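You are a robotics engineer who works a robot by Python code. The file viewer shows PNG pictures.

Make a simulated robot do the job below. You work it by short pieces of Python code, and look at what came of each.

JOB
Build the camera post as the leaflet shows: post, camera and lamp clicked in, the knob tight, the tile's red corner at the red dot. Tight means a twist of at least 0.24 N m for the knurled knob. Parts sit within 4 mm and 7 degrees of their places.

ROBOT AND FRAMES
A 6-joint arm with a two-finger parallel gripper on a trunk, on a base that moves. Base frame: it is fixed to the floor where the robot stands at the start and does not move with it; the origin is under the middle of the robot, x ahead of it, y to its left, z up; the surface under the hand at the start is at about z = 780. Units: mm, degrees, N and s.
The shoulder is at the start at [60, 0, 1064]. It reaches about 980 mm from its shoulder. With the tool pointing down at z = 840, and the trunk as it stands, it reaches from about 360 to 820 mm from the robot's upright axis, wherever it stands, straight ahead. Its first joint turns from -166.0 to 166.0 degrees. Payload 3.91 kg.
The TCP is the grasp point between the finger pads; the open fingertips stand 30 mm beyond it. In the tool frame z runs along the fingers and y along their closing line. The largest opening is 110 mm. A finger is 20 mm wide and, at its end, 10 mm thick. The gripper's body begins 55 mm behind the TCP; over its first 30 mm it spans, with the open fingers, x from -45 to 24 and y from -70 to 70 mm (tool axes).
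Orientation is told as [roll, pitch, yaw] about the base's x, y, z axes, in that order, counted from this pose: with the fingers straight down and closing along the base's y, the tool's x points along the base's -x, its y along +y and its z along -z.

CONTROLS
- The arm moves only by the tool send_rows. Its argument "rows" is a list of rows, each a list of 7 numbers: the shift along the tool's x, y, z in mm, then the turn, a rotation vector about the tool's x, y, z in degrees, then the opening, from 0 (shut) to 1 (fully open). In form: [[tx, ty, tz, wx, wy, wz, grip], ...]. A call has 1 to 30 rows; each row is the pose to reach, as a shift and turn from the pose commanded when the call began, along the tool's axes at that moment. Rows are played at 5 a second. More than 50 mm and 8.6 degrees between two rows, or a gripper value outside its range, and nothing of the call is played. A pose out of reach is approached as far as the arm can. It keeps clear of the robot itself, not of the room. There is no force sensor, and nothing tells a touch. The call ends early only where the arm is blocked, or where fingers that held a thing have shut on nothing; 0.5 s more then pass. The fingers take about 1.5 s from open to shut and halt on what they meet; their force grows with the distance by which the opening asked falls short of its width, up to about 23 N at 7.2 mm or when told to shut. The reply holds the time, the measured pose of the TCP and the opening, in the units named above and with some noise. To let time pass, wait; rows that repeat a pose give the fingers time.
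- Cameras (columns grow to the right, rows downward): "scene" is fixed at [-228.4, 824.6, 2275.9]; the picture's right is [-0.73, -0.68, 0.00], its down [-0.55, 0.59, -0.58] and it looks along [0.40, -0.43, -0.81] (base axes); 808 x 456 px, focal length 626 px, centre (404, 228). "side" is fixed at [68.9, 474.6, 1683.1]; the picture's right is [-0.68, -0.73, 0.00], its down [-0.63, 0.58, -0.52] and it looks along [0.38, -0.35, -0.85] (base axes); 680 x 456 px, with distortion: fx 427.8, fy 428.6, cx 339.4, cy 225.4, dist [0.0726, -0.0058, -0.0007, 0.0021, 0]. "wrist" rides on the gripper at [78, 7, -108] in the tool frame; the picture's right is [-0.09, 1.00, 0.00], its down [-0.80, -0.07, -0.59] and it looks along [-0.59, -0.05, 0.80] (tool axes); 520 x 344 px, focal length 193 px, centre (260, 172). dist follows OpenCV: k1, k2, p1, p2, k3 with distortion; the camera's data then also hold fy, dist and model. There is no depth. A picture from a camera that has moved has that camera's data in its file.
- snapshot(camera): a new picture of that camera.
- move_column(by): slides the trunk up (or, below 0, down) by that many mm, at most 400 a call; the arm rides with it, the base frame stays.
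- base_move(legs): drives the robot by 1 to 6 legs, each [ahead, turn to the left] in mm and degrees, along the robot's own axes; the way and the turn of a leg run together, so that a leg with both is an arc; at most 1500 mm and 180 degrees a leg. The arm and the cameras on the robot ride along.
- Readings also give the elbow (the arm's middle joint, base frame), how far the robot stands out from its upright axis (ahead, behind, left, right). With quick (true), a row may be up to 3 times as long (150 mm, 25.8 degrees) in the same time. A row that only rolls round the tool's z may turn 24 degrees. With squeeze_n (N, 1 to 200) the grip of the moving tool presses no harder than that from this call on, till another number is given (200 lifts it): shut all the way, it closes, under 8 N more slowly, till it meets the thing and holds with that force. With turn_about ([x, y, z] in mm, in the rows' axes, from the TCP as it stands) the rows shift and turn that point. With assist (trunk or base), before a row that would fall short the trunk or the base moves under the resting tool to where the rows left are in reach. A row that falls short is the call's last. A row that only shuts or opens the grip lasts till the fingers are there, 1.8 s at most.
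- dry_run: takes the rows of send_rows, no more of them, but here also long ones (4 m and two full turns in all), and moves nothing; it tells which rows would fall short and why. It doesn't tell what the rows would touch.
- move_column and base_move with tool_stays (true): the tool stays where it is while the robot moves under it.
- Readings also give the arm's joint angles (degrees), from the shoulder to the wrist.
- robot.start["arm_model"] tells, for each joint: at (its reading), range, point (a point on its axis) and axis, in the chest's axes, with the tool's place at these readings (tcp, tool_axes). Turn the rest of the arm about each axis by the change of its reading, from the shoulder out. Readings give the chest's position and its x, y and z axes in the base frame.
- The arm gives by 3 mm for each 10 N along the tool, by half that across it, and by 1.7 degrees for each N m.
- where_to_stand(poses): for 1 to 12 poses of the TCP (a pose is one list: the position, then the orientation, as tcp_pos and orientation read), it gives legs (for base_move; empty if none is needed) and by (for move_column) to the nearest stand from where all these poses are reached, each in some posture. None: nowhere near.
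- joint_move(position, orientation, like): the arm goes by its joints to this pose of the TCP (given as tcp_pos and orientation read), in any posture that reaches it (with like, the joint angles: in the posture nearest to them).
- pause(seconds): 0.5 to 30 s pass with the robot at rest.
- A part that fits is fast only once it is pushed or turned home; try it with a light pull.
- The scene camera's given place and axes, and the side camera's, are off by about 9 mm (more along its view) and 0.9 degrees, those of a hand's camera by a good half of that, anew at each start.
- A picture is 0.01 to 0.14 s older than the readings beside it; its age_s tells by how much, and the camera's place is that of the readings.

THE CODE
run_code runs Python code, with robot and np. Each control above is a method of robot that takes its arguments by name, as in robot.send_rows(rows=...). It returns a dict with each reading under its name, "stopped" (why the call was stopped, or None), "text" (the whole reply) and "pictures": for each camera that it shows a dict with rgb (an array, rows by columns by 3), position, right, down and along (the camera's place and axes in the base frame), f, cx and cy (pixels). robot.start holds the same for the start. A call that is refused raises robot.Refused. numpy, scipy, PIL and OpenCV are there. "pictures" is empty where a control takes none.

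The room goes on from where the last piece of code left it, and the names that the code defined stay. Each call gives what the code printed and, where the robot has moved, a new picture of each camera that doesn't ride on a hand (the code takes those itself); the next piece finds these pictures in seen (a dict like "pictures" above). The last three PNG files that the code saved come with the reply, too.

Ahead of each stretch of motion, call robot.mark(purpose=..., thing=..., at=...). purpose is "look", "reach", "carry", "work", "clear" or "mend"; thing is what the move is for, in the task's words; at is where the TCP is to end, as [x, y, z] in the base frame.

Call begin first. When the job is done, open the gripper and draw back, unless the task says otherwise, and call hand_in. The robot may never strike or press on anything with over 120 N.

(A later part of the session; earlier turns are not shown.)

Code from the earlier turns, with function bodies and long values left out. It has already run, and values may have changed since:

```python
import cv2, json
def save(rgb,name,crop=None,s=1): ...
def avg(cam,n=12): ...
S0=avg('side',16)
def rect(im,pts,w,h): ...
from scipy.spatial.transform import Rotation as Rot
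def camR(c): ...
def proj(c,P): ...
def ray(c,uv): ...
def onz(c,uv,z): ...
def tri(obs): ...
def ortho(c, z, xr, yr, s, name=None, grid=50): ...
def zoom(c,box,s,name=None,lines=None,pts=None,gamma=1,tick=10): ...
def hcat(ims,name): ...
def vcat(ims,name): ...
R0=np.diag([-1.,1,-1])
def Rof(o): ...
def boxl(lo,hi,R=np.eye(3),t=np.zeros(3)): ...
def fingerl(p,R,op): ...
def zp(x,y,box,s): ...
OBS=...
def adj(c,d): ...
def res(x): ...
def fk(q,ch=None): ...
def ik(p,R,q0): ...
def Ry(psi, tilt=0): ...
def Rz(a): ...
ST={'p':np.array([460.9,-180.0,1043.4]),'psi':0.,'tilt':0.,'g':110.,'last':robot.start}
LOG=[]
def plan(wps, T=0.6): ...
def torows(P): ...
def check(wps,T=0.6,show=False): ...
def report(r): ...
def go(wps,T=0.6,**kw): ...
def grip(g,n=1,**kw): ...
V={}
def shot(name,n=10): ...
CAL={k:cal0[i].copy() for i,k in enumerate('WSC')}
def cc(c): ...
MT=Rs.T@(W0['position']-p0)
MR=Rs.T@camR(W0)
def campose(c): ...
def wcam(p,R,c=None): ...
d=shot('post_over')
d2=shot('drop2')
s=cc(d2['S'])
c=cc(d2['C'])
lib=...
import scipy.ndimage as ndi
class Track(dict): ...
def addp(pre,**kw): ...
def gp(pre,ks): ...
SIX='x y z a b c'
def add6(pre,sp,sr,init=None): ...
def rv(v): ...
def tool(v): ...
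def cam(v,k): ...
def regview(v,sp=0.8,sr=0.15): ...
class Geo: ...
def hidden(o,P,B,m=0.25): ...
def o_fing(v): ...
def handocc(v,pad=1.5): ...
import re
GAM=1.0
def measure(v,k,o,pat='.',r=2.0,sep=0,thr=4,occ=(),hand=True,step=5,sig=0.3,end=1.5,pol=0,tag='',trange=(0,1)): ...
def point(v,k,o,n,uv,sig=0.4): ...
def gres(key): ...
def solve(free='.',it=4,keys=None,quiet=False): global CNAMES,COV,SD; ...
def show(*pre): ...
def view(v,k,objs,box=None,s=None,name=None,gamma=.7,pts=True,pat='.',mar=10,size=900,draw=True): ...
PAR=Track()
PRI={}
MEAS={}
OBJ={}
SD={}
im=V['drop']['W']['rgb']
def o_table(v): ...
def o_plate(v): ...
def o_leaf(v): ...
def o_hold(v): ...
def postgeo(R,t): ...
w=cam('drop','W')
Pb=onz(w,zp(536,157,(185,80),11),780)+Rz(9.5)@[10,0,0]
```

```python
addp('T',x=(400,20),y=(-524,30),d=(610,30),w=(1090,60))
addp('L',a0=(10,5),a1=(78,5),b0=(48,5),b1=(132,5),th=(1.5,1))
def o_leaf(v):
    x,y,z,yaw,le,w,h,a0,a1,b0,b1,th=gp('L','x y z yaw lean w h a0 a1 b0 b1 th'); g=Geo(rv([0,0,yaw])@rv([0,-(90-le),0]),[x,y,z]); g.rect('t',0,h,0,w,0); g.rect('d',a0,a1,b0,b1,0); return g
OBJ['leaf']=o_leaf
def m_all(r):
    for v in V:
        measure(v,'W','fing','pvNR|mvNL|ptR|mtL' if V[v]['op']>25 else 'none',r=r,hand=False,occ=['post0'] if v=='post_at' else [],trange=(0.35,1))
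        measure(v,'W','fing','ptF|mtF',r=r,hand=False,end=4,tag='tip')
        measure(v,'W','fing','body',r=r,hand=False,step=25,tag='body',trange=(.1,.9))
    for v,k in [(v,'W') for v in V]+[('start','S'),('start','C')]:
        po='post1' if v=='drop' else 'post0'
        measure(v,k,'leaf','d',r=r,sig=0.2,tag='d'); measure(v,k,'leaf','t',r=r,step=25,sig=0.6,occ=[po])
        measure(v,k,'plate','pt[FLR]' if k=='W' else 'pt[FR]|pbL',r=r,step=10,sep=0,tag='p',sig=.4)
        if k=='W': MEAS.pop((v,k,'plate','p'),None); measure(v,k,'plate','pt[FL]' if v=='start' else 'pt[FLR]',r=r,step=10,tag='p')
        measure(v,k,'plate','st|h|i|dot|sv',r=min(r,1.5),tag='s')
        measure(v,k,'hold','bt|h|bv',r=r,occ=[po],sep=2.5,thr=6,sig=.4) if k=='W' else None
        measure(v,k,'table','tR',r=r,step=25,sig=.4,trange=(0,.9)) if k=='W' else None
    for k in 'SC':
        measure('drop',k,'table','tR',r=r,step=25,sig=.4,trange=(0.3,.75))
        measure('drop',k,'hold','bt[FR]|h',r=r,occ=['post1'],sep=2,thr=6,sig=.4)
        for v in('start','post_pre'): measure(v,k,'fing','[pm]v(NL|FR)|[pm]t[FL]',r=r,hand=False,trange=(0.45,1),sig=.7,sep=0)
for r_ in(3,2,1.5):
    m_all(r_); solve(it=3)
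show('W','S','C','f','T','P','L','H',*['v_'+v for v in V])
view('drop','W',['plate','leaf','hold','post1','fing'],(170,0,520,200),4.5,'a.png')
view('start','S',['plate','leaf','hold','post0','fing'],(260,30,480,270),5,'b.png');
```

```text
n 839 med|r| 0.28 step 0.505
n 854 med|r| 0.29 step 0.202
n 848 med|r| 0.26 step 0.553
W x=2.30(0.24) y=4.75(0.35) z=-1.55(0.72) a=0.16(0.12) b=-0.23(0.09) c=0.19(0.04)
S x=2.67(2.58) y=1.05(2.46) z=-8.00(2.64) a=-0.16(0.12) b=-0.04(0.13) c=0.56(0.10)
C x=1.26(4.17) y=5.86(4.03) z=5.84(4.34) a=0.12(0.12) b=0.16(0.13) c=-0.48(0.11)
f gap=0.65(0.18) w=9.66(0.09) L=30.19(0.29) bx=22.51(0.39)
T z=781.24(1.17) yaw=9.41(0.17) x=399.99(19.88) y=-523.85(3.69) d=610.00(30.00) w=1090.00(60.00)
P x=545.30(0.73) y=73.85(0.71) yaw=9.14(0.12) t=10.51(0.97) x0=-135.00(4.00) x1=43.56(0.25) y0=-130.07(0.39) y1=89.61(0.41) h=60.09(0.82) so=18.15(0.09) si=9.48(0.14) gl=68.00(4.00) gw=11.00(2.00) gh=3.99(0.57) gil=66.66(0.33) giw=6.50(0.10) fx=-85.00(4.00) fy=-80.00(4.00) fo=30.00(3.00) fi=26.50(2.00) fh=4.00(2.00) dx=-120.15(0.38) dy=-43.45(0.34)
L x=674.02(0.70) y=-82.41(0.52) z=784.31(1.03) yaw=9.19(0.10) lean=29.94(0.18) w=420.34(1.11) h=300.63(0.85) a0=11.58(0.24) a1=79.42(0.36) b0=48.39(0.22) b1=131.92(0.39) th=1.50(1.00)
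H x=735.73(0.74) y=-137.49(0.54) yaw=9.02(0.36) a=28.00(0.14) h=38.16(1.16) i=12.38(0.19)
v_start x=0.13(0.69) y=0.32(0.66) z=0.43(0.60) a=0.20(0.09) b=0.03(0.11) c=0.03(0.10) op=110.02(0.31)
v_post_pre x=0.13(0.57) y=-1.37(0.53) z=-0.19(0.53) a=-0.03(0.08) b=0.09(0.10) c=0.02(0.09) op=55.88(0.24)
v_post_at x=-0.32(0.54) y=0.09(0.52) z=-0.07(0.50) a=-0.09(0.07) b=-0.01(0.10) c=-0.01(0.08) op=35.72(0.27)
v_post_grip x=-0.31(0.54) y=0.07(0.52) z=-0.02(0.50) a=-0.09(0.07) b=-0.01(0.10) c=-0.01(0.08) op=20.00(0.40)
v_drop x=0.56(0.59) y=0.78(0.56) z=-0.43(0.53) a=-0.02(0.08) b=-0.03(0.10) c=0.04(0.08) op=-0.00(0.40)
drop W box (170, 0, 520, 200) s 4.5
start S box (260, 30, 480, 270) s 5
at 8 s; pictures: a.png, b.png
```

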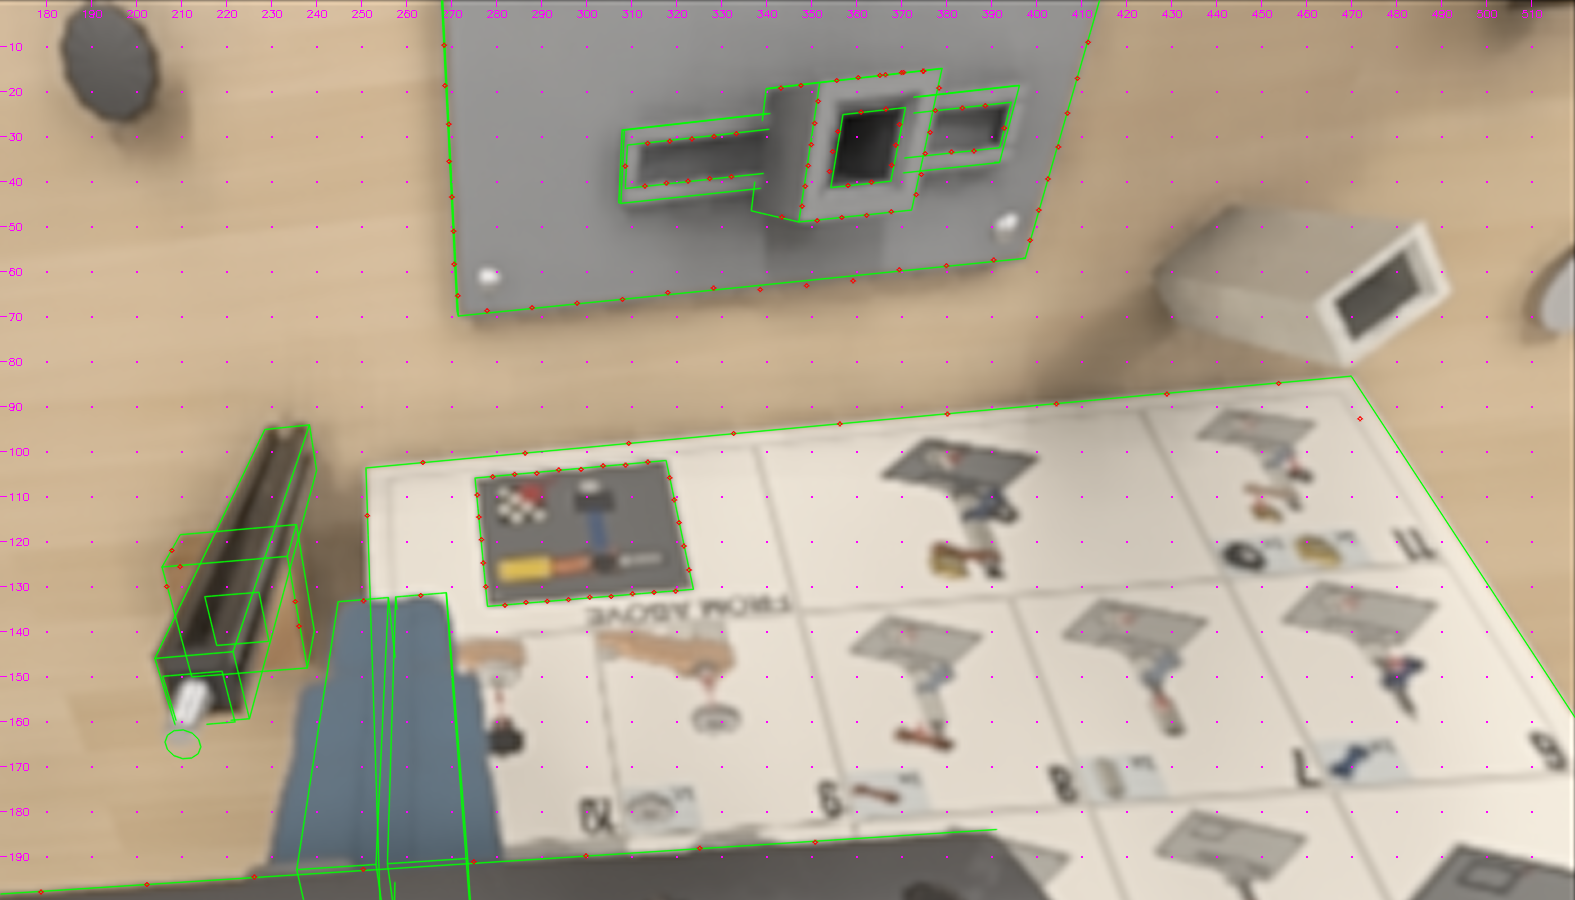

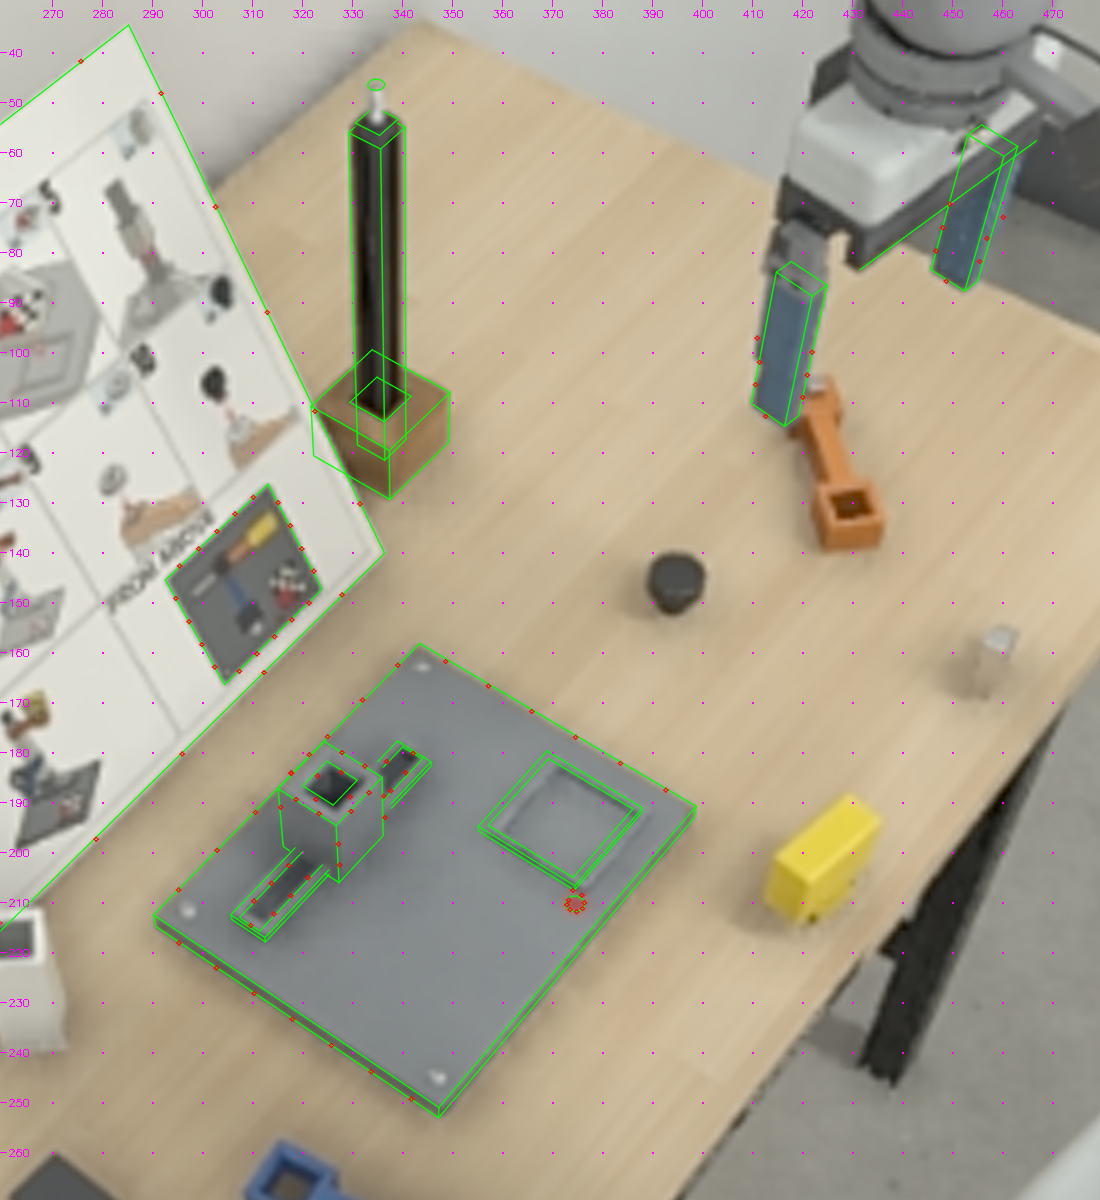

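```python
addp('P',gh=(8,3),gil=(64,3),hc=(2.5,1),si=(10.3,1))
def o_plate(v):
    x,y,yaw,t,x0,x1,y0,y1,h,so,si,gl,gw,gh,gil,giw,fx,fy,fo,fi,fh,dx,dy,hc=gp('P','x y yaw t x0 x1 y0 y1 h so si gl gw gh gil giw fx fy fo fi fh dx dy hc')
    g=Geo(rv([0,0,yaw]),[x,y,PAR['T.z']]); g.box('p',x0,x1,y0,y1,0,t); g.box('s',-so,so,-so,so,t,h,occ=False); g.occ(-so,so,-so,so,t,h-hc); g.rect('h',-si,si,-si,si,h-hc)
    for sg in(1,-1):
        a,b=sorted([sg*13,sg*so]); g.occ(a,b,-so,so,t,h); g.occ(-so,so,a,b,t,h)
    g.box('g',-gw,gw,-gl,gl,t,t+gh); g.rect('i',-giw,giw,-gil,gil,t+gh); g.box('f',fx-fo,fx+fo,fy-fo,fy+fo,t,t+fh); g.rect('k',fx-fi,fx+fi,fy-fi,fy+fi,t+fh); g.circ('dot',fx*0+dx,dy,t+0.3,4.5,8); return g
OBJ['plate']=o_plate
for r_ in(2,1.5):
    m_all(r_); solve(it=3)
b=(200,40)
point('post_pre','W','post0','sC',zp(473,731,b,8)); point('post_pre','W','post0','btNR',zp(387,577,b,8)); point('post_pre','W','post0','btNL',zp(550,566,b,8))
b=(190,60)
point('post_at','W','post0','btNR',zp(371,716,b,7));point('post_at','W','post0','btNL',zp(587,701,b,7));point('post_at','W','post0','cNR',zp(399,783,b,7));point('post_at','W','post0','cNL',zp(566,772,b,7))
b=(185,80)
point('drop','W','post1','sC',zp(271,918,b,11));point('drop','W','post1','btNR',zp(204,716,b,11),.8)
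point('start','S','post0','sC',OBS['stud']['S']);point('start','C','post0','sC',OBS['stud']['C'])
solve('post',it=4)
for r_ in(2,1.2):
    for v in('post_pre','post_at'): measure(v,'W','post0','bt[RLF]|c[FN]|bvN',r=r_,sep=2,step=7)
    measure('drop','W','post1','bt[RL]|cF',r=r_,step=5)
    for k in 'WSC': measure('drop',k,'post1','bvNR|bvFL',r=r_+.5,step=15,sig=.8,tag='v')
    for k in 'SC': measure('start',k,'post0','bvNR|bvFL',r=r_+.5,step=15,sig=.8,tag='v',trange=(.3,1))
    solve('post',it=3)
show('W','T','P','post','post0','post1','H')
hcat([view('drop','W',['post1'],size=800),view('post_at','W',['post0'],size=800),view('drop','S',['post1'],size=800)],'a.png');
```

```text
n 856 med|r| 0.21 step 0.081
n 854 med|r| 0.21 step 0.012
n 22 med|r| 0.23 step 0.004
n 99 med|r| 0.7 step 0.219
n 93 med|r| 0.6 step 0.096
W x=2.34(0.24) y=4.51(0.35) z=-1.99(0.72) a=0.04(0.12) b=-0.24(0.09) c=0.19(0.04)
T z=781.06(1.16) yaw=9.30(0.17) x=400.02(19.88) y=-524.22(3.64) d=610.00(30.00) w=1090.00(60.00)
P x=545.40(0.73) y=73.90(0.71) yaw=9.19(0.12) t=10.12(0.96) x0=-135.00(4.00) x1=43.97(0.25) y0=-130.34(0.39) y1=89.54(0.40) h=60.61(0.81) so=18.14(0.08) si=9.73(0.11) gl=68.00(4.00) gw=11.00(2.00) gh=8.55(0.49) gil=63.85(0.31) giw=6.21(0.09) fx=-85.00(4.00) fy=-80.00(4.00) fo=30.00(3.00) fi=26.50(2.00) fh=4.00(2.00) dx=-119.90(0.38) dy=-43.31(0.33) hc=3.34(0.30)
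post a=9.56(0.06) l=205.00(2.00) c=6.48(0.39) b=7.10(0.16) s=17.57(0.60) r=4.00(0.50)
post0 x=736.00(0.36) y=-137.76(0.08) z=8.87(2.02) yaw=7.97(0.53)
post1 x=669.87(1.21) y=-118.60(0.61) yaw=6.05(2.66)
H x=736.07(0.74) y=-137.63(0.53) yaw=9.06(0.35) a=27.98(0.14) h=38.72(1.14) i=12.39(0.19)
drop W box [193, 84, 248, 176] s 8
post_at W box [232, 73, 284, 214] s 5
drop S box [332, 55, 363, 148] s 8
at 8 s; pictures: a.png
```

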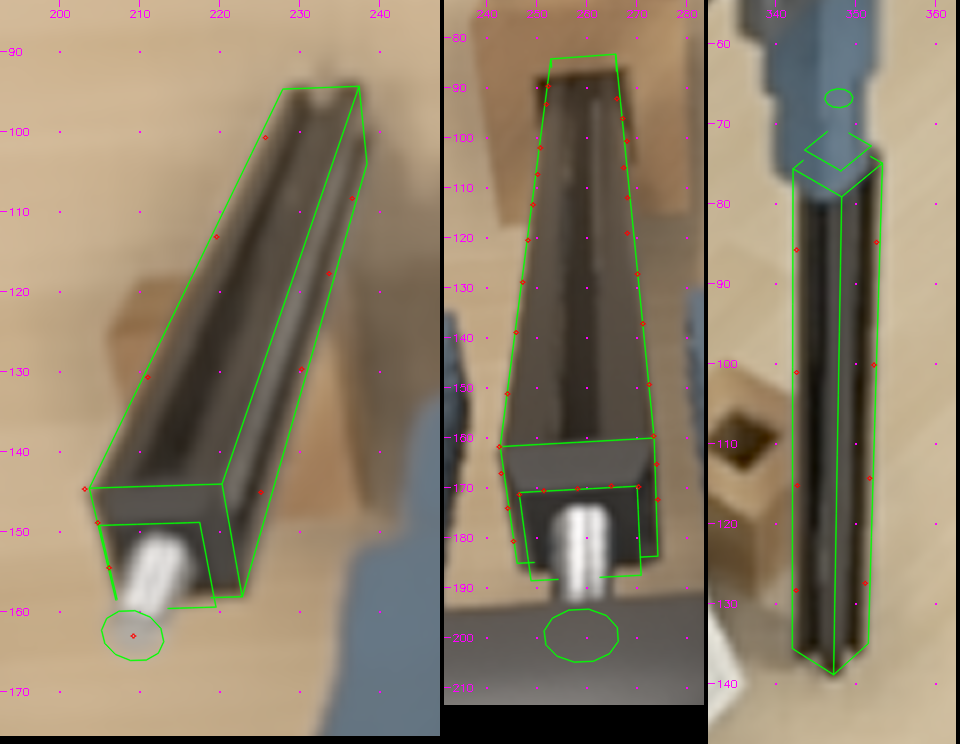

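```python
def eul(R): return Rot.from_matrix(R@R0.T).as_euler('xyz',degrees=True)
for v in V: print(v,V[v]['p0'],eul(V[v]['R0']),'fit',tool(v)[0],eul(tool(v)[1]),'cmd',V[v]['pc'])
def torows(P):
    Rc=ST.get('Rc',None); Rc=Ry(ST['psi'],ST['tilt']) if Rc is None else Rc; rows=[]
    for k in P:
        rows.append([float(v) for v in np.r_[Rc.T@(k[:3]-ST['p']),Rot.from_matrix(Rc.T@Ry(k[3],k[4])).as_rotvec(degrees=True),np.clip(k[5]/110,0,1)]])
    return rows
def go(wps,T=0.6,**kw):
    P=plan(wps,T) if isinstance(wps,list) else wps; nc=int(np.ceil(len(P)/30))
    for ch in np.array_split(P,nc):
        r=robot.send_rows(rows=torows(ch),**kw); k=ch[-1]
        ST.update(p=k[:3].copy(),psi=float(k[3]),tilt=float(k[4]),g=float(k[5]),last=r,Rc=None); LOG.append((k.copy(),{a:b for a,b in r.items() if a!='pictures'}))
        if r['stopped']:
            print(r['text']); report(r); ST['p']=np.array(r['tcp_pos']); ST['Rc']=Rof(r['orientation'])
            j=np.argmin(np.linalg.norm(ch[:,:3]-ST['p'],axis=1)+np.array([Rot.from_matrix(Ry(x[3],x[4])@ST['Rc'].T).magnitude()*100 for x in ch])); ST['psi'],ST['tilt']=float(ch[j,3]),float(ch[j,4]); return r
    report(r); return r
_shot=shot
def shot(name,n=10):
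    d=_shot(name,n); regview(name,0.8); print(name,'cam-derived err',d['p0']-d['pc'],Rot.from_matrix(d['R0']@d['Rc'].T).as_rotvec(degrees=True)); return d
ST['p']=V['drop']['p0'].copy(); ST['Rc']=V['drop']['R0'].copy(); ST['g']=0.
robot.mark(purpose='mend',thing='post',at=[670,-118.8,968])
r=go([dict(p=[669.8,-118.8,1058],g=44,psi=9.0,v=120),dict(p=[669.8,-118.8,968],v=110)],T=0.4)
d=shot('post_at2')
view('post_at2','W',['post1','fing'],(190,60,330,210),7,'a.png');
```

```text
start [ 461.2 -179.9 1043.8] [ 0.1 -0.1 -0.1] fit [ 461.31 -179.33 1043.72] [ 0.24 -0.02 -0.07] cmd [ 460.9 -180.  1043.4]
post_pre [ 738.31 -137.3  1066.93] [ 0.19 -0.35  9.15] fit [ 738.37 -138.76 1067.07] [ 0.16 -0.26  9.18] cmd [ 738. -140. 1068.]
post_at [ 737.1  -139.1   982.02] [ 0.15 -0.34  9.21] fit [ 736.95 -139.09  982.17] [ 0.06 -0.33  9.22] cmd [ 736.5 -139.2  982. ]
post_grip [ 737.35 -138.99  981.59] [ 0.21 -0.32  9.21] fit [ 737.21 -139.01  981.79] [ 0.12 -0.32  9.21] cmd [ 736.5 -139.2  982. ]
drop [ 626.04  -69.35 1069.76] [ 0.07 -0.28  9.07] fit [ 626.29  -68.64 1069.18] [ 0.02 -0.38  9.14] cmd [ 545.   73. 1062.]
t 10.5 cmd [ 669.8 -118.8  968. ] 9.0 0.0 | err [0.6 2.7 0.1] rot [ 0.02 -0.1   0.3 ] | fk err [-0.34  0.8  -0.4 ] | open 43.4 stopped None | q [10.9, 40.7, 0.0, 82.3, 0.0, 56.9, -20.1] chest [0.1, -0.6, 1063.7]
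post_at2 cam-derived err [1.51 2.59 0.2 ] [ 0.19 -0.15  0.07]
post_at2 W box (190, 60, 330, 210) s 7
at 11 s; pictures: scene, side, a.png
```

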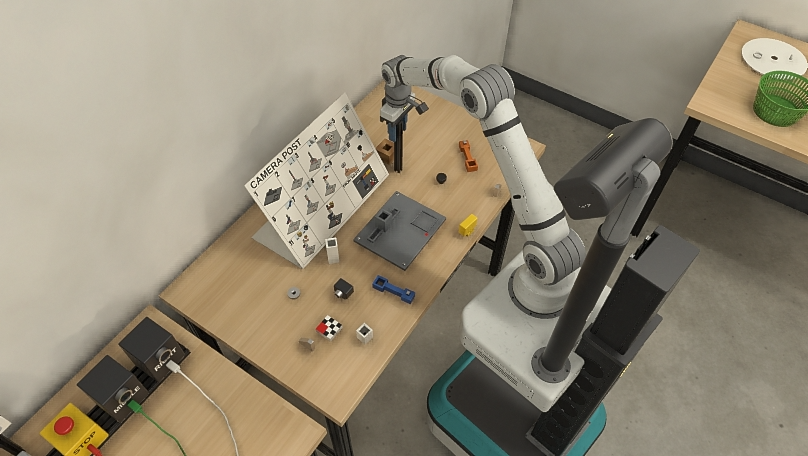

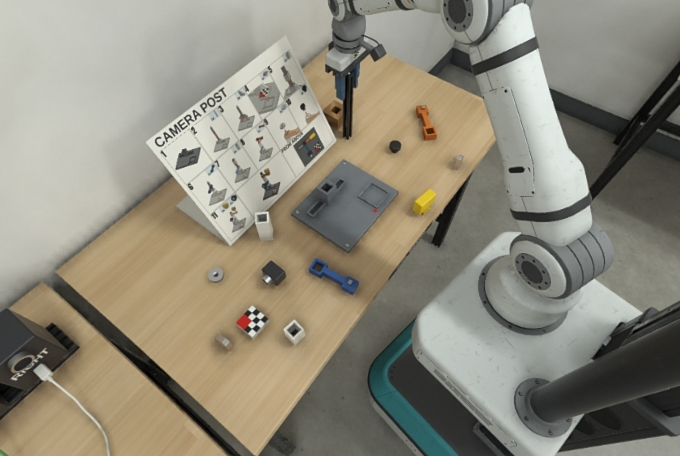

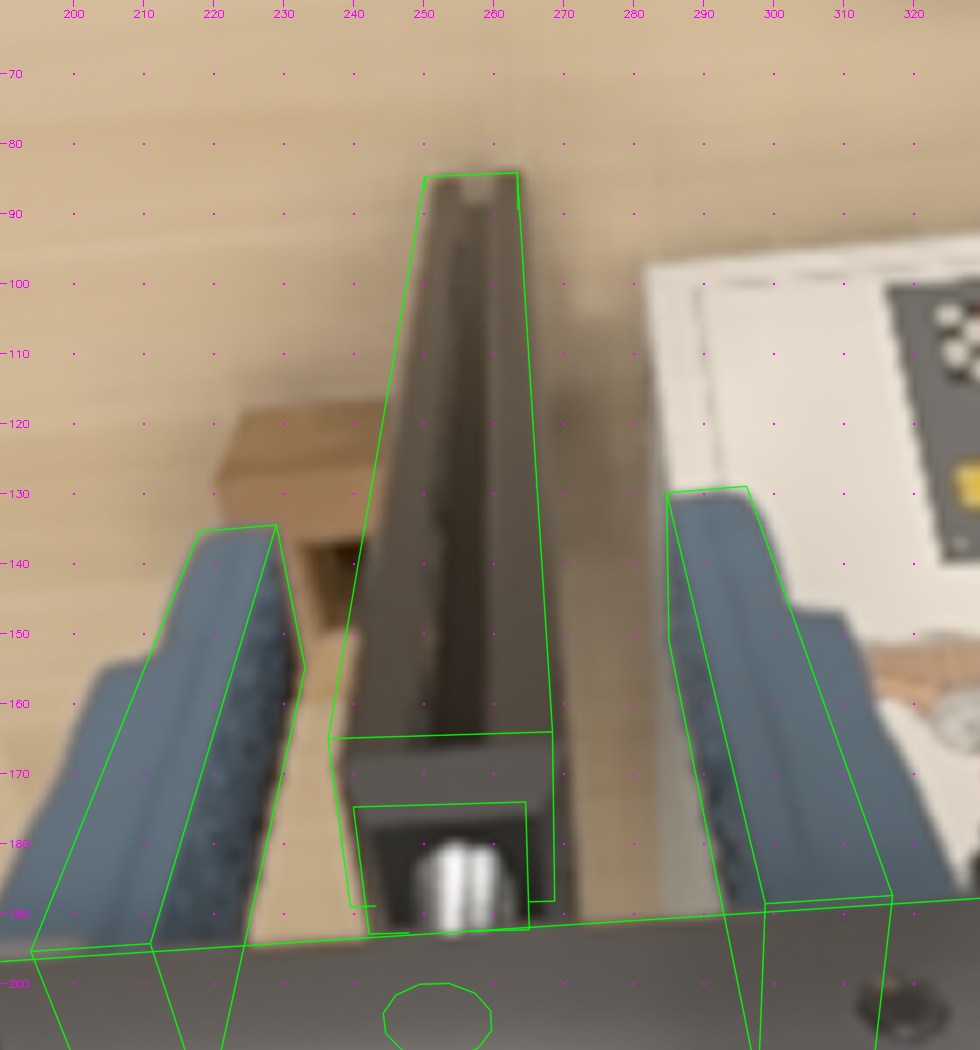

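```python
r=grip(0,n=2,squeeze_n=200)
d=shot('post_grip2')
def m_static(v,r,po=(),fing=True):
    if fing:
        measure(v,'W','fing','ptF|mtF',r=1.5,hand=False,end=4,tag='tip')
    measure(v,'W','leaf','d',r=r,sig=0.2,tag='d',occ=po); measure(v,'W','leaf','t',r=r,step=25,sig=0.6,occ=po)
    measure(v,'W','hold','bt|h|bv',r=r,occ=po,sep=2.5,thr=6,sig=.4)
    measure(v,'W','table','tR',r=r,step=25,sig=.4,trange=(0,.9))
point('post_at2','W','post1','btNR',zp(339,753,(190,60),7));point('post_at2','W','post1','cNR',zp(367,826,(190,60),7));point('post_at2','W','post1','cNL',zp(545,812,(190,60),7))
for r_ in(2.5,1.5):
    for v in('post_at2','post_grip2'): m_static(v,r_,['post1'])
    measure('post_at2','W','post1','bt[RL]|cN|bvN|bbN',r=r_,sep=2,step=7)
    solve(it=3)
def poses(vs):
    for v in vs:
        d=V[v]; p,R=tool(v); pf,Rf,_=fk(d['q'],d['ch']); f=lambda A:Rot.from_matrix(A@d['Rc'].T).as_rotvec(degrees=True)
        print('%-12s'%v,'fit-cmd',p-d['pc'],f(R),'cam',campose(d['W'])[0]-d['pc'],f(campose(d['W'])[1]),'fk',pf-d['pc'],f(Rf))
poses(V); show('W','T','P','post','post1')
view('post_grip2','W',['post1','fing'],(190,60,330,210),7,'a.png');
```

```text
t 11.9 cmd [ 669.8 -118.8  968. ] 9.0 0.0 | err [0.8 2.2 0.2] rot [ 0.02 -0.1   0.3 ] | fk err [ 0.13  0.61 -0.9 ] | open 19.6 stopped None | q [10.9, 40.8, 0.0, 82.2, 0.0, 56.9, -20.1] chest [0.1, -0.7, 1063.7]
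post_grip2 cam-derived err [1.9  2.09 0.39] [ 0.19 -0.15  0.07]
n 1122 med|r| 0.22 step 0.256
n 1125 med|r| 0.22 step 0.194
start        fit-cmd [0.68 0.83 0.83] [ 0.22 -0.07 -0.04] cam [0.3 0.1 0.4] [ 0.1 -0.1 -0.1] fk [-0.45  0.05 -0.48] [-0.  0. -0.]
post_pre     fit-cmd [ 0.76  1.64 -0.97] [ 0.17 -0.23 -0.32] cam [ 0.31  2.7  -1.07] [ 0.24 -0.31 -0.35] fk [-0.51  0.67 -2.17] [ 0.07 -0.11 -0.22]
post_at      fit-cmd [0.92 0.11 0.18] [ 0.12 -0.26 -0.26] cam [0.6  0.1  0.02] [ 0.2  -0.31 -0.29] fk [ 0.   -1.32 -0.23] [ 0.05 -0.21 -0.24]
post_grip    fit-cmd [ 1.09  0.22 -0.21] [ 0.18 -0.26 -0.27] cam [ 0.85  0.21 -0.41] [ 0.26 -0.28 -0.29] fk [ 0.49 -1.39 -0.81] [ 0.05 -0.21 -0.14]
drop         fit-cmd [  81.78 -141.38    7.25] [ 0.07 -0.38 -0.32] cam [  81.04 -142.35    7.76] [ 0.11 -0.27 -0.43] fk [  79.98 -142.09    6.78] [-0.14 -0.38 -0.16]
post_at2     fit-cmd [0.94 2.21 0.14] [ 0.13 -0.14  0.02] cam [1.51 2.59 0.2 ] [ 0.19 -0.15  0.07] fk [-0.34  0.8  -0.4 ] [-0.02 -0.1   0.2 ]
post_grip2   fit-cmd [1.21 1.87 0.16] [ 0.1  -0.16  0.04] cam [1.9  2.09 0.39] [ 0.19 -0.15  0.07] fk [ 0.13  0.61 -0.9 ] [-0.02 -0.1   0.2 ]
W x=2.53(0.20) y=4.77(0.31) z=-1.74(0.70) a=0.15(0.10) b=-0.32(0.07) c=0.18(0.04)
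T z=780.69(1.07) yaw=9.45(0.15) x=400.13(19.88) y=-525.77(3.61) d=610.00(30.00) w=1090.00(60.00)
P x=545.56(0.61) y=73.83(0.62) yaw=9.19(0.11) t=10.49(0.92) x0=-135.00(4.00) x1=43.85(0.25) y0=-130.36(0.38) y1=89.36(0.38) h=60.89(0.78) so=18.14(0.08) si=9.73(0.11) gl=68.00(4.00) gw=11.00(2.00) gh=8.34(0.49) gil=63.82(0.30) giw=6.22(0.09) fx=-85.00(4.00) fy=-80.00(4.00) fo=30.00(3.00) fi=26.50(2.00) fh=4.00(2.00) dx=-119.96(0.37) dy=-43.35(0.33) hc=3.35(0.30)
post a=9.52(0.07) l=208.53(0.97) c=6.41(0.29) b=7.09(0.12) s=17.31(0.57) r=4.00(0.50)
post1 x=668.39(0.61) y=-117.39(0.39) yaw=7.86(0.80)
post_grip2 W box (190, 60, 330, 210) s 7
at 12 s; pictures: scene, side, a.png
```

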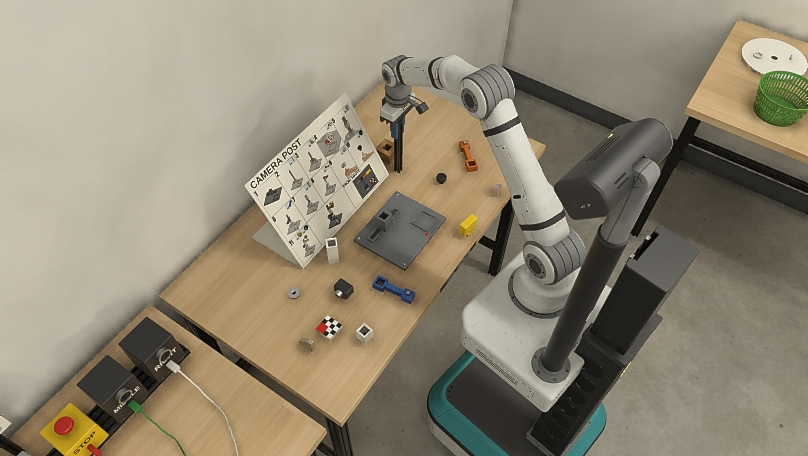

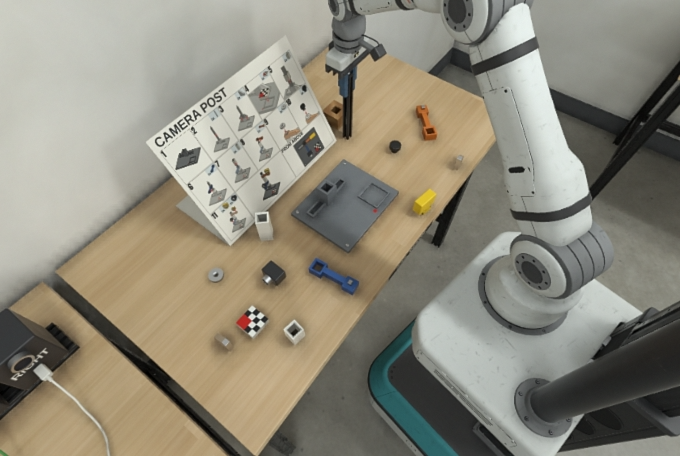

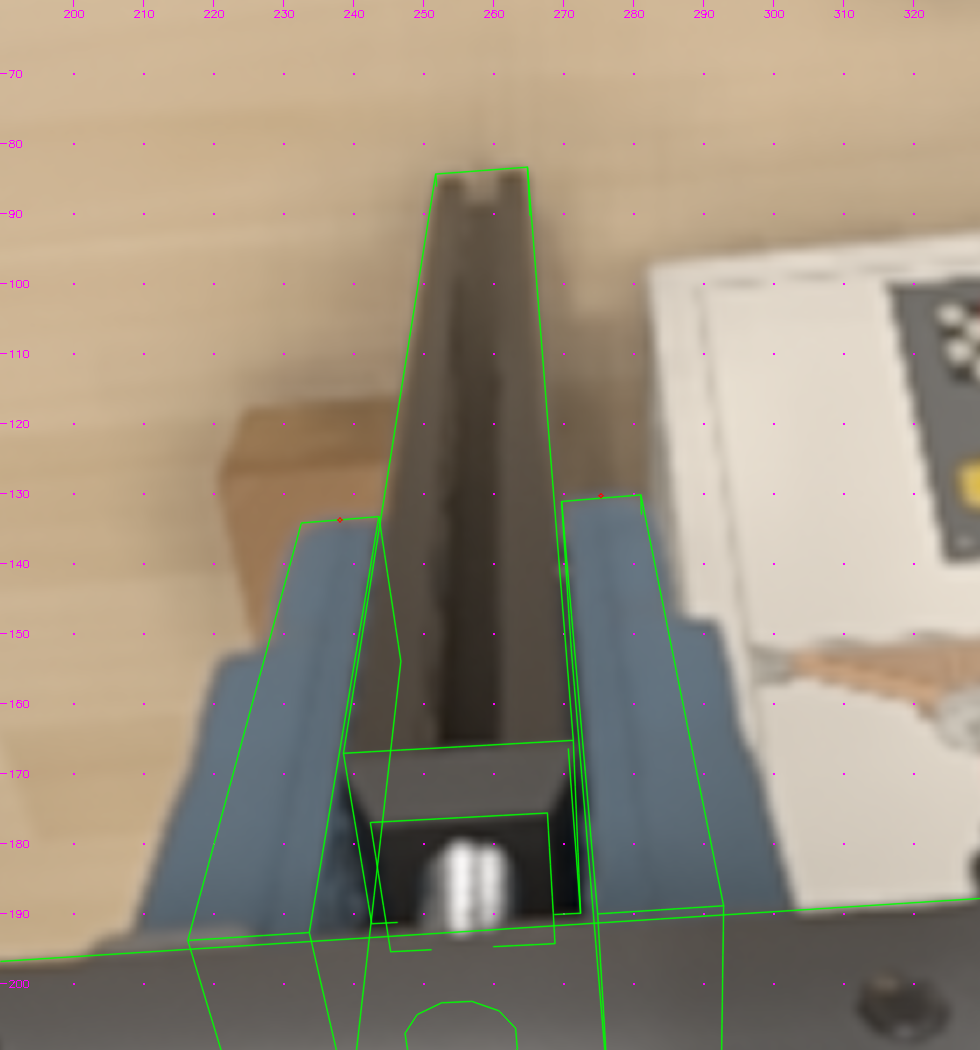

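```python
robot.mark(purpose='carry',thing='post',at=[547.2,73.2,1044])
r=go([dict(p=[664,-118,1025],v=100),dict(p=[600,-15,1052],v=150),dict(p=[547.2,73.2,1044],psi=9.2,v=150)])
d=shot('post_over')
view('post_over','W',['plate'],(140,20,380,200),6,'a.png',gamma=.6)
hcat([zoom(d['S'],(300,150,360,220),11,gamma=.7),zoom(d['C'],(360,180,410,245),12,gamma=.7)],'c.png');
```

```text
t 15.1 cmd [ 547.2   73.2 1044. ] 9.2 0.0 | err [-2.2 -0.8 -1.7] rot [-0.08 -0.11  0.1 ] | fk err [-1.61 -0.67 -1.11] | open 19.6 stopped None | q [-8.6, 19.0, 0.0, 106.1, -0.1, 54.7, -0.6] chest [0.1, -0.6, 1063.7]
post_over cam-derived err [-1.26  0.38 -1.58] [ 0.14 -0.17 -0.14]
post_over W box (140, 20, 380, 200) s 6
at 15 s; pictures: scene, side, a.png, c.png
```

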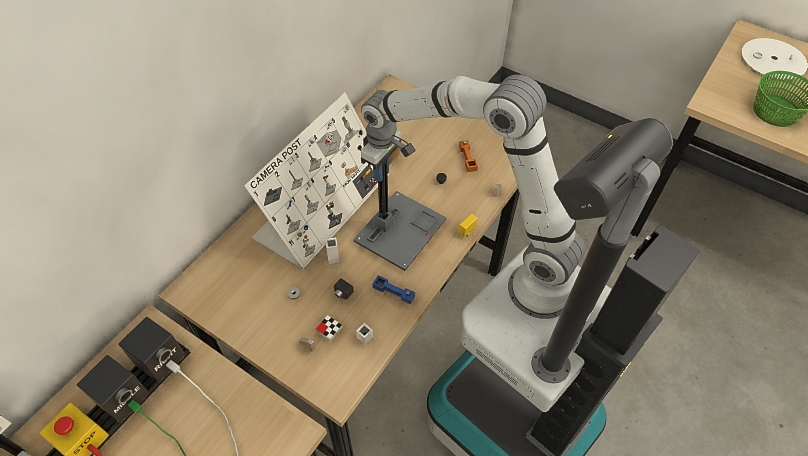

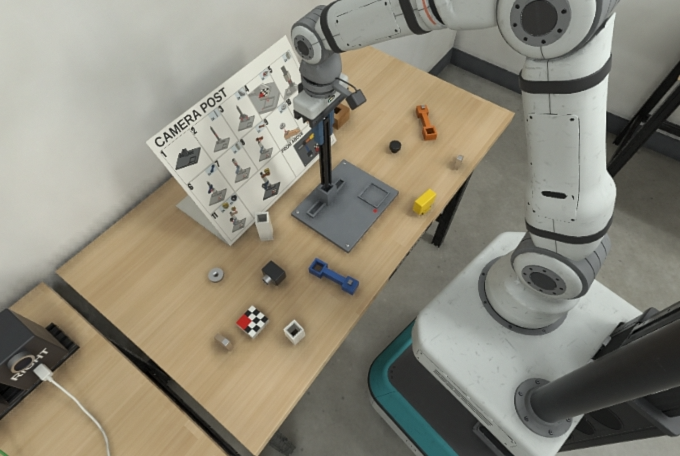

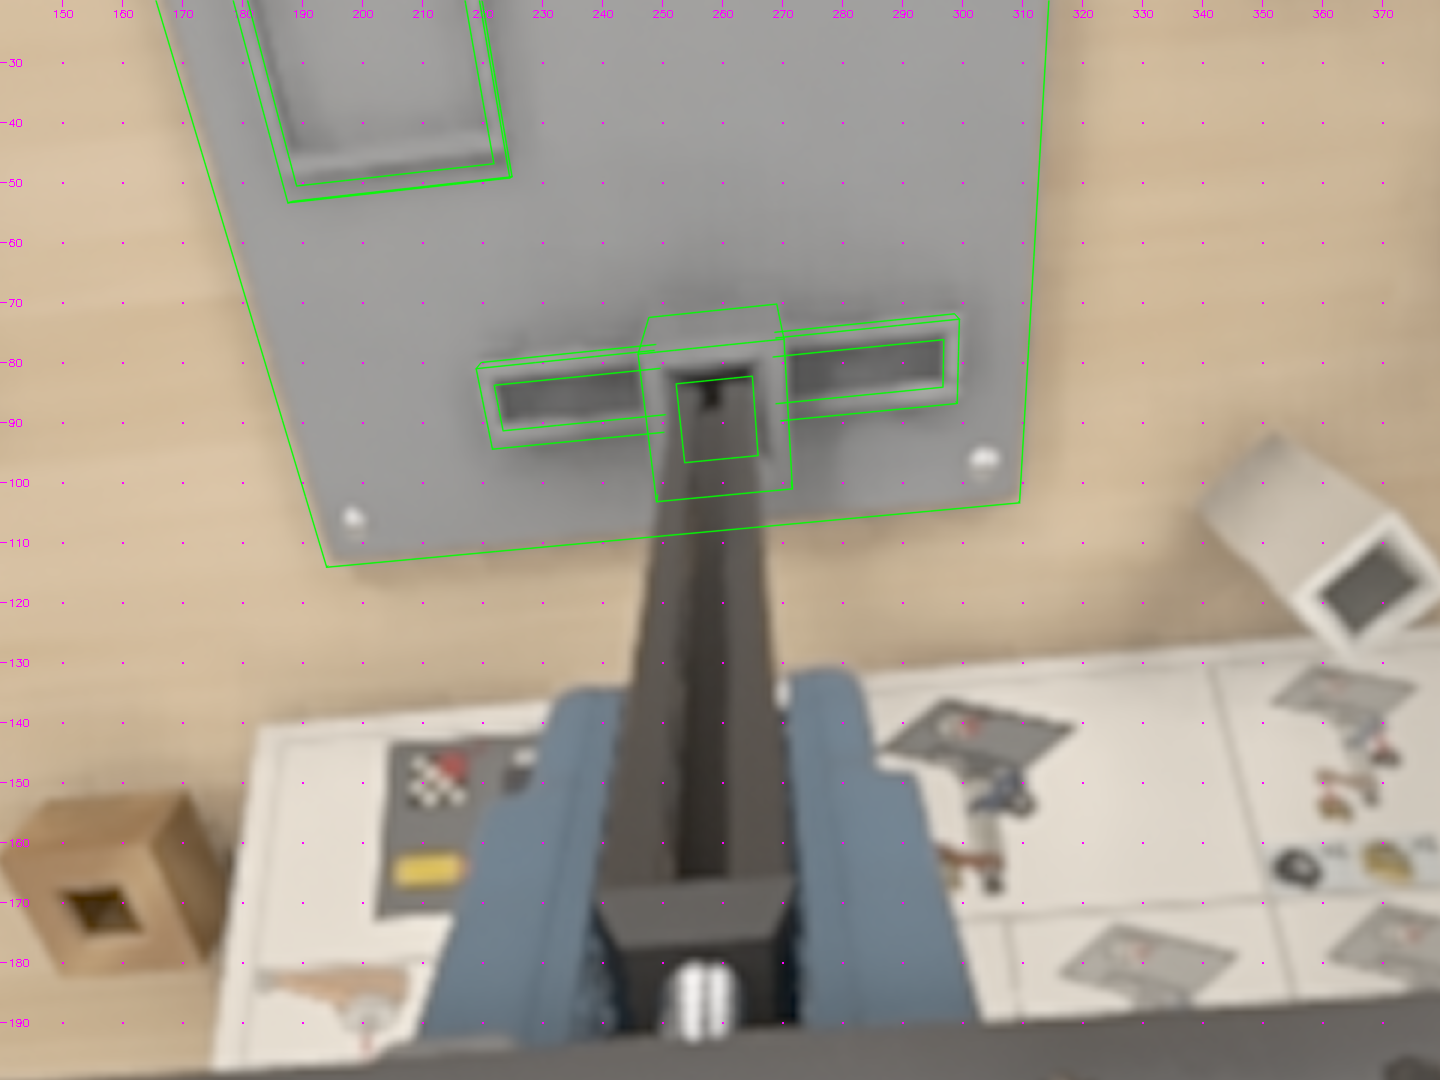

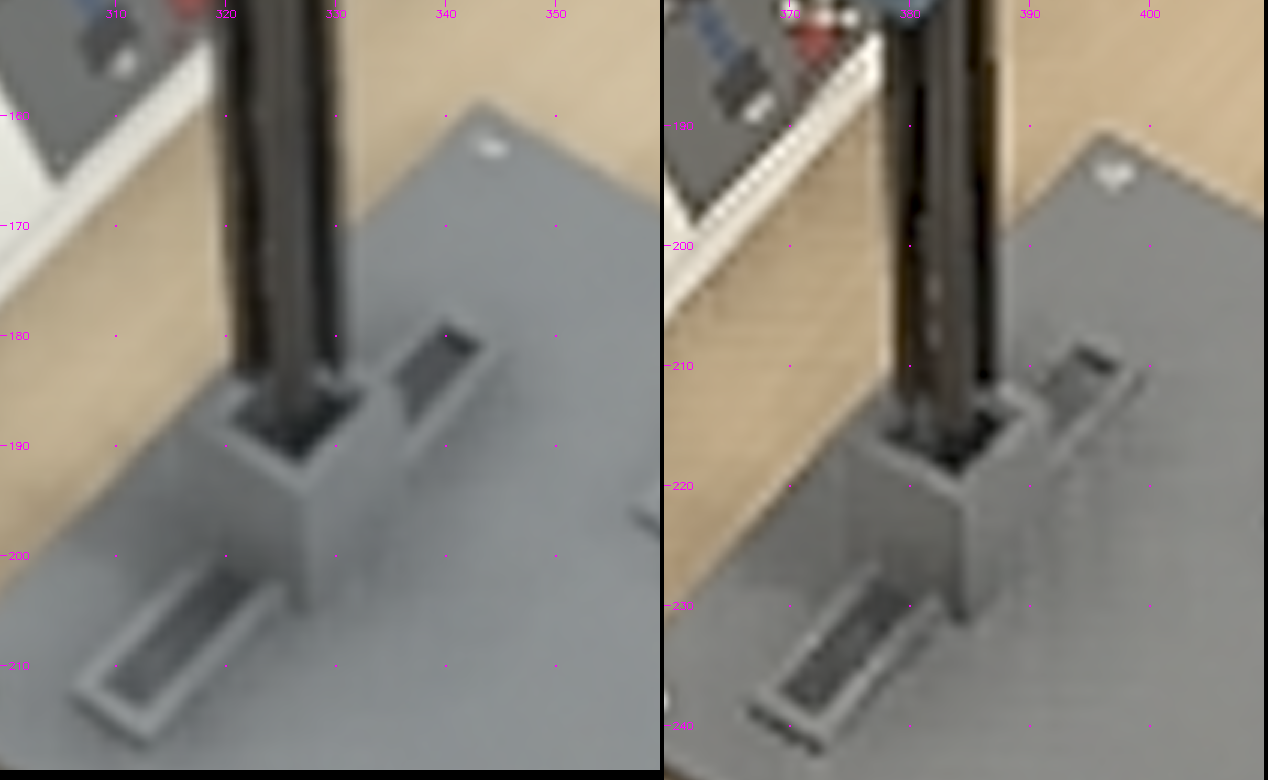

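```python
def held(pre,v):
    p,R=tool(v); d=gp(pre,SIX); return R@HR[pre]@rv(d[3:]), p+R@d[:3]
HR={}
def hold_from(pre,v,Ro,to,sp=(1,1,1),sr=(1,1,1)):
    p,R=tool(v); t=R.T@(to-p); HR[pre]=R.T@Ro
    addp(pre,x=(t[0],sp[0]),y=(t[1],sp[1]),z=(t[2],sp[2]),a=(0,sr[0]),b=(0,sr[1]),c=(0,sr[2]))
g=OBJ['post1']('post_grip2'); hold_from('postH','post_grip2',Rz(9.04),g.t,(1,1,.3),(.3,.3,.3))
OBJ['postH']=lambda v:postgeo(*held('postH',v))
addp('P',fx=(-88,4),fy=(-80,4),fo=(29.5,2),fi=(26,2))
v='post_over'
for r_ in(2,1.2):
    m_static(v,r_,['postH']); measure(v,'W','plate','pt[FLR]',r=r_,step=10,tag='p',occ=['postH']); measure(v,'W','plate','st|i',r=1.2,tag='s',occ=['postH'])
    measure(v,'W','postH','cN|bvN',r=r_,step=7,trange=(0,.7)); measure('post_grip2','W','postH','cN|bvN|bbN',r=r_,step=5,trange=(0,.7))
    for k in 'SC': measure(v,k,'postH','bvNR|bvFL',r=r_,step=10,sig=.8,tag='v',trange=(0,.7))
    solve(it=3)
poses([v]); show('W','T','P','postH')
def inplate(P): g=OBJ['plate']('start'); return g.R.T@(np.array(P)-g.t)
R,t=held('postH',v); print('foot',inplate(t),'top',inplate(t+R@[0,0,210]),Rot.from_matrix(R).as_euler('xyz',degrees=True))
hcat([view(v,'W',['plate','postH'],(235,65,285,115),14,gamma=.6),view(v,'S',['plate','postH'],(305,160,345,210),14,gamma=.6)],'a.png');
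```

```text
n 1300 med|r| 0.23 step 0.135
n 1301 med|r| 0.23 step 0.015
post_over    fit-cmd [-0.49  0.51 -0.88] [ 0.03 -0.25 -0.12] cam [-1.26  0.38 -1.58] [ 0.14 -0.17 -0.14] fk [-1.61 -0.67 -1.11] [-0.06 -0.21  0.05]
W x=2.49(0.19) y=4.73(0.29) z=-2.04(0.66) a=0.11(0.09) b=-0.30(0.07) c=0.17(0.04)
T z=781.54(0.81) yaw=9.44(0.15) x=400.06(19.88) y=-524.82(3.54) d=610.00(30.00) w=1090.00(60.00)
P x=545.35(0.54) y=73.72(0.49) yaw=9.21(0.10) t=9.37(0.79) x0=-135.00(4.00) x1=44.61(0.23) y0=-130.04(0.33) y1=89.76(0.30) h=60.30(0.69) so=18.14(0.07) si=9.73(0.11) gl=68.00(4.00) gw=11.00(2.00) gh=8.85(0.45) gil=63.92(0.26) giw=6.23(0.07) fx=-88.00(4.00) fy=-80.00(4.00) fo=29.50(2.00) fi=26.00(2.00) fh=4.00(2.00) dx=-119.73(0.34) dy=-43.22(0.31) hc=3.34(0.30)
postH x=2.78(0.40) y=-0.35(0.21) z=187.52(0.29) a=-0.13(0.10) b=0.05(0.16) c=0.03(0.30)
foot [-0.61 -0.6  74.05] top [ -0.69   0.17 284.05] [-0.21 -0.02  9.11]
post_over W box (235, 65, 285, 115) s 14
post_over S box (305, 160, 345, 210) s 14
at 15 s; pictures: a.png
```

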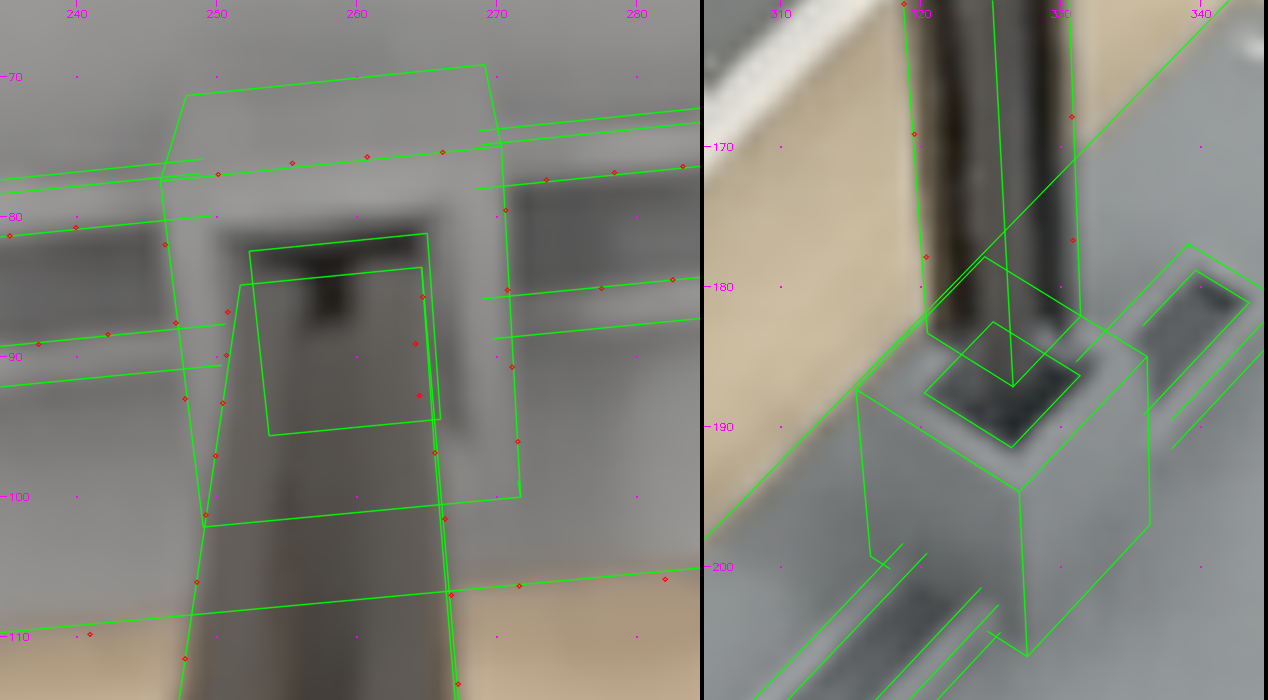

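```python
def err(): return np.array(ST['last']['tcp_pos'])-ST['p']
robot.mark(purpose='carry',thing='post',at=[547.2,73.6,984])
r=go([dict(p=[547.2,73.6,1020],v=50)],T=0.4)
if err()[2]<2 and not r['stopped']:
    robot.mark(purpose='work',thing='post',at=[547.2,73.6,977])
    r=go([dict(p=[547.2,73.6,990],v=60),dict(p=[547.2,73.6,977],v=25)],T=0.4)
d=shot('post_in'); v='post_in'
for r_ in(2,1.2):
    m_static(v,r_,['postH']); measure(v,'W','plate','pt[FLR]',r=r_,step=10,tag='p',occ=['postH']); measure(v,'W','plate','st|i',r=1.2,tag='s',occ=['postH']); solve('v_'+v,it=2)
poses([v]); R,t=held('postH',v); print('foot',inplate(t))
view(v,'W',['plate','postH'],(190,60,330,210),7,'a.png');
```

```text
t 16.5 cmd [ 547.2   73.6 1020. ] 9.2 0.0 | err [-1.1 -0.1 -0.6] rot [ 0.02 -0.1   0.1 ] | fk err [-1.09 -0.68 -1.19] | open 19.6 stopped None | q [-8.6, 20.9, 0.0, 107.5, 0.0, 51.5, -0.6] chest [0.0, -0.6, 1063.7]
t 18.2 cmd [547.2  73.6 977. ] 9.2 0.0 | err [-0.6 -0.2  3.1] rot [ 0.02 -0.1   0.1 ] | fk err [-1.53 -0.68  1.7 ] | open 19.6 stopped None | q [-8.6, 24.3, 0.0, 109.6, 0.0, 46.1, -0.6] chest [-0.5, -0.6, 1063.9]
post_in cam-derived err [-0.89 -0.65  1.67] [ 0.13 -0.2  -0.15]
n 109 med|r| 0.34 step 0.199
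n 109 med|r| 0.33 step 0.005
post_in      fit-cmd [0.04 0.43 2.91] [ 0.05 -0.18 -0.12] cam [-0.89 -0.65  1.67] [ 0.13 -0.2  -0.15] fk [-1.53 -0.68  1.7 ] [-0.01  0.   -0.  ]
foot [-0.27 -0.27 10.85]
post_in W box (190, 60, 330, 210) s 7
at 18 s; pictures: scene, side, a.png
```

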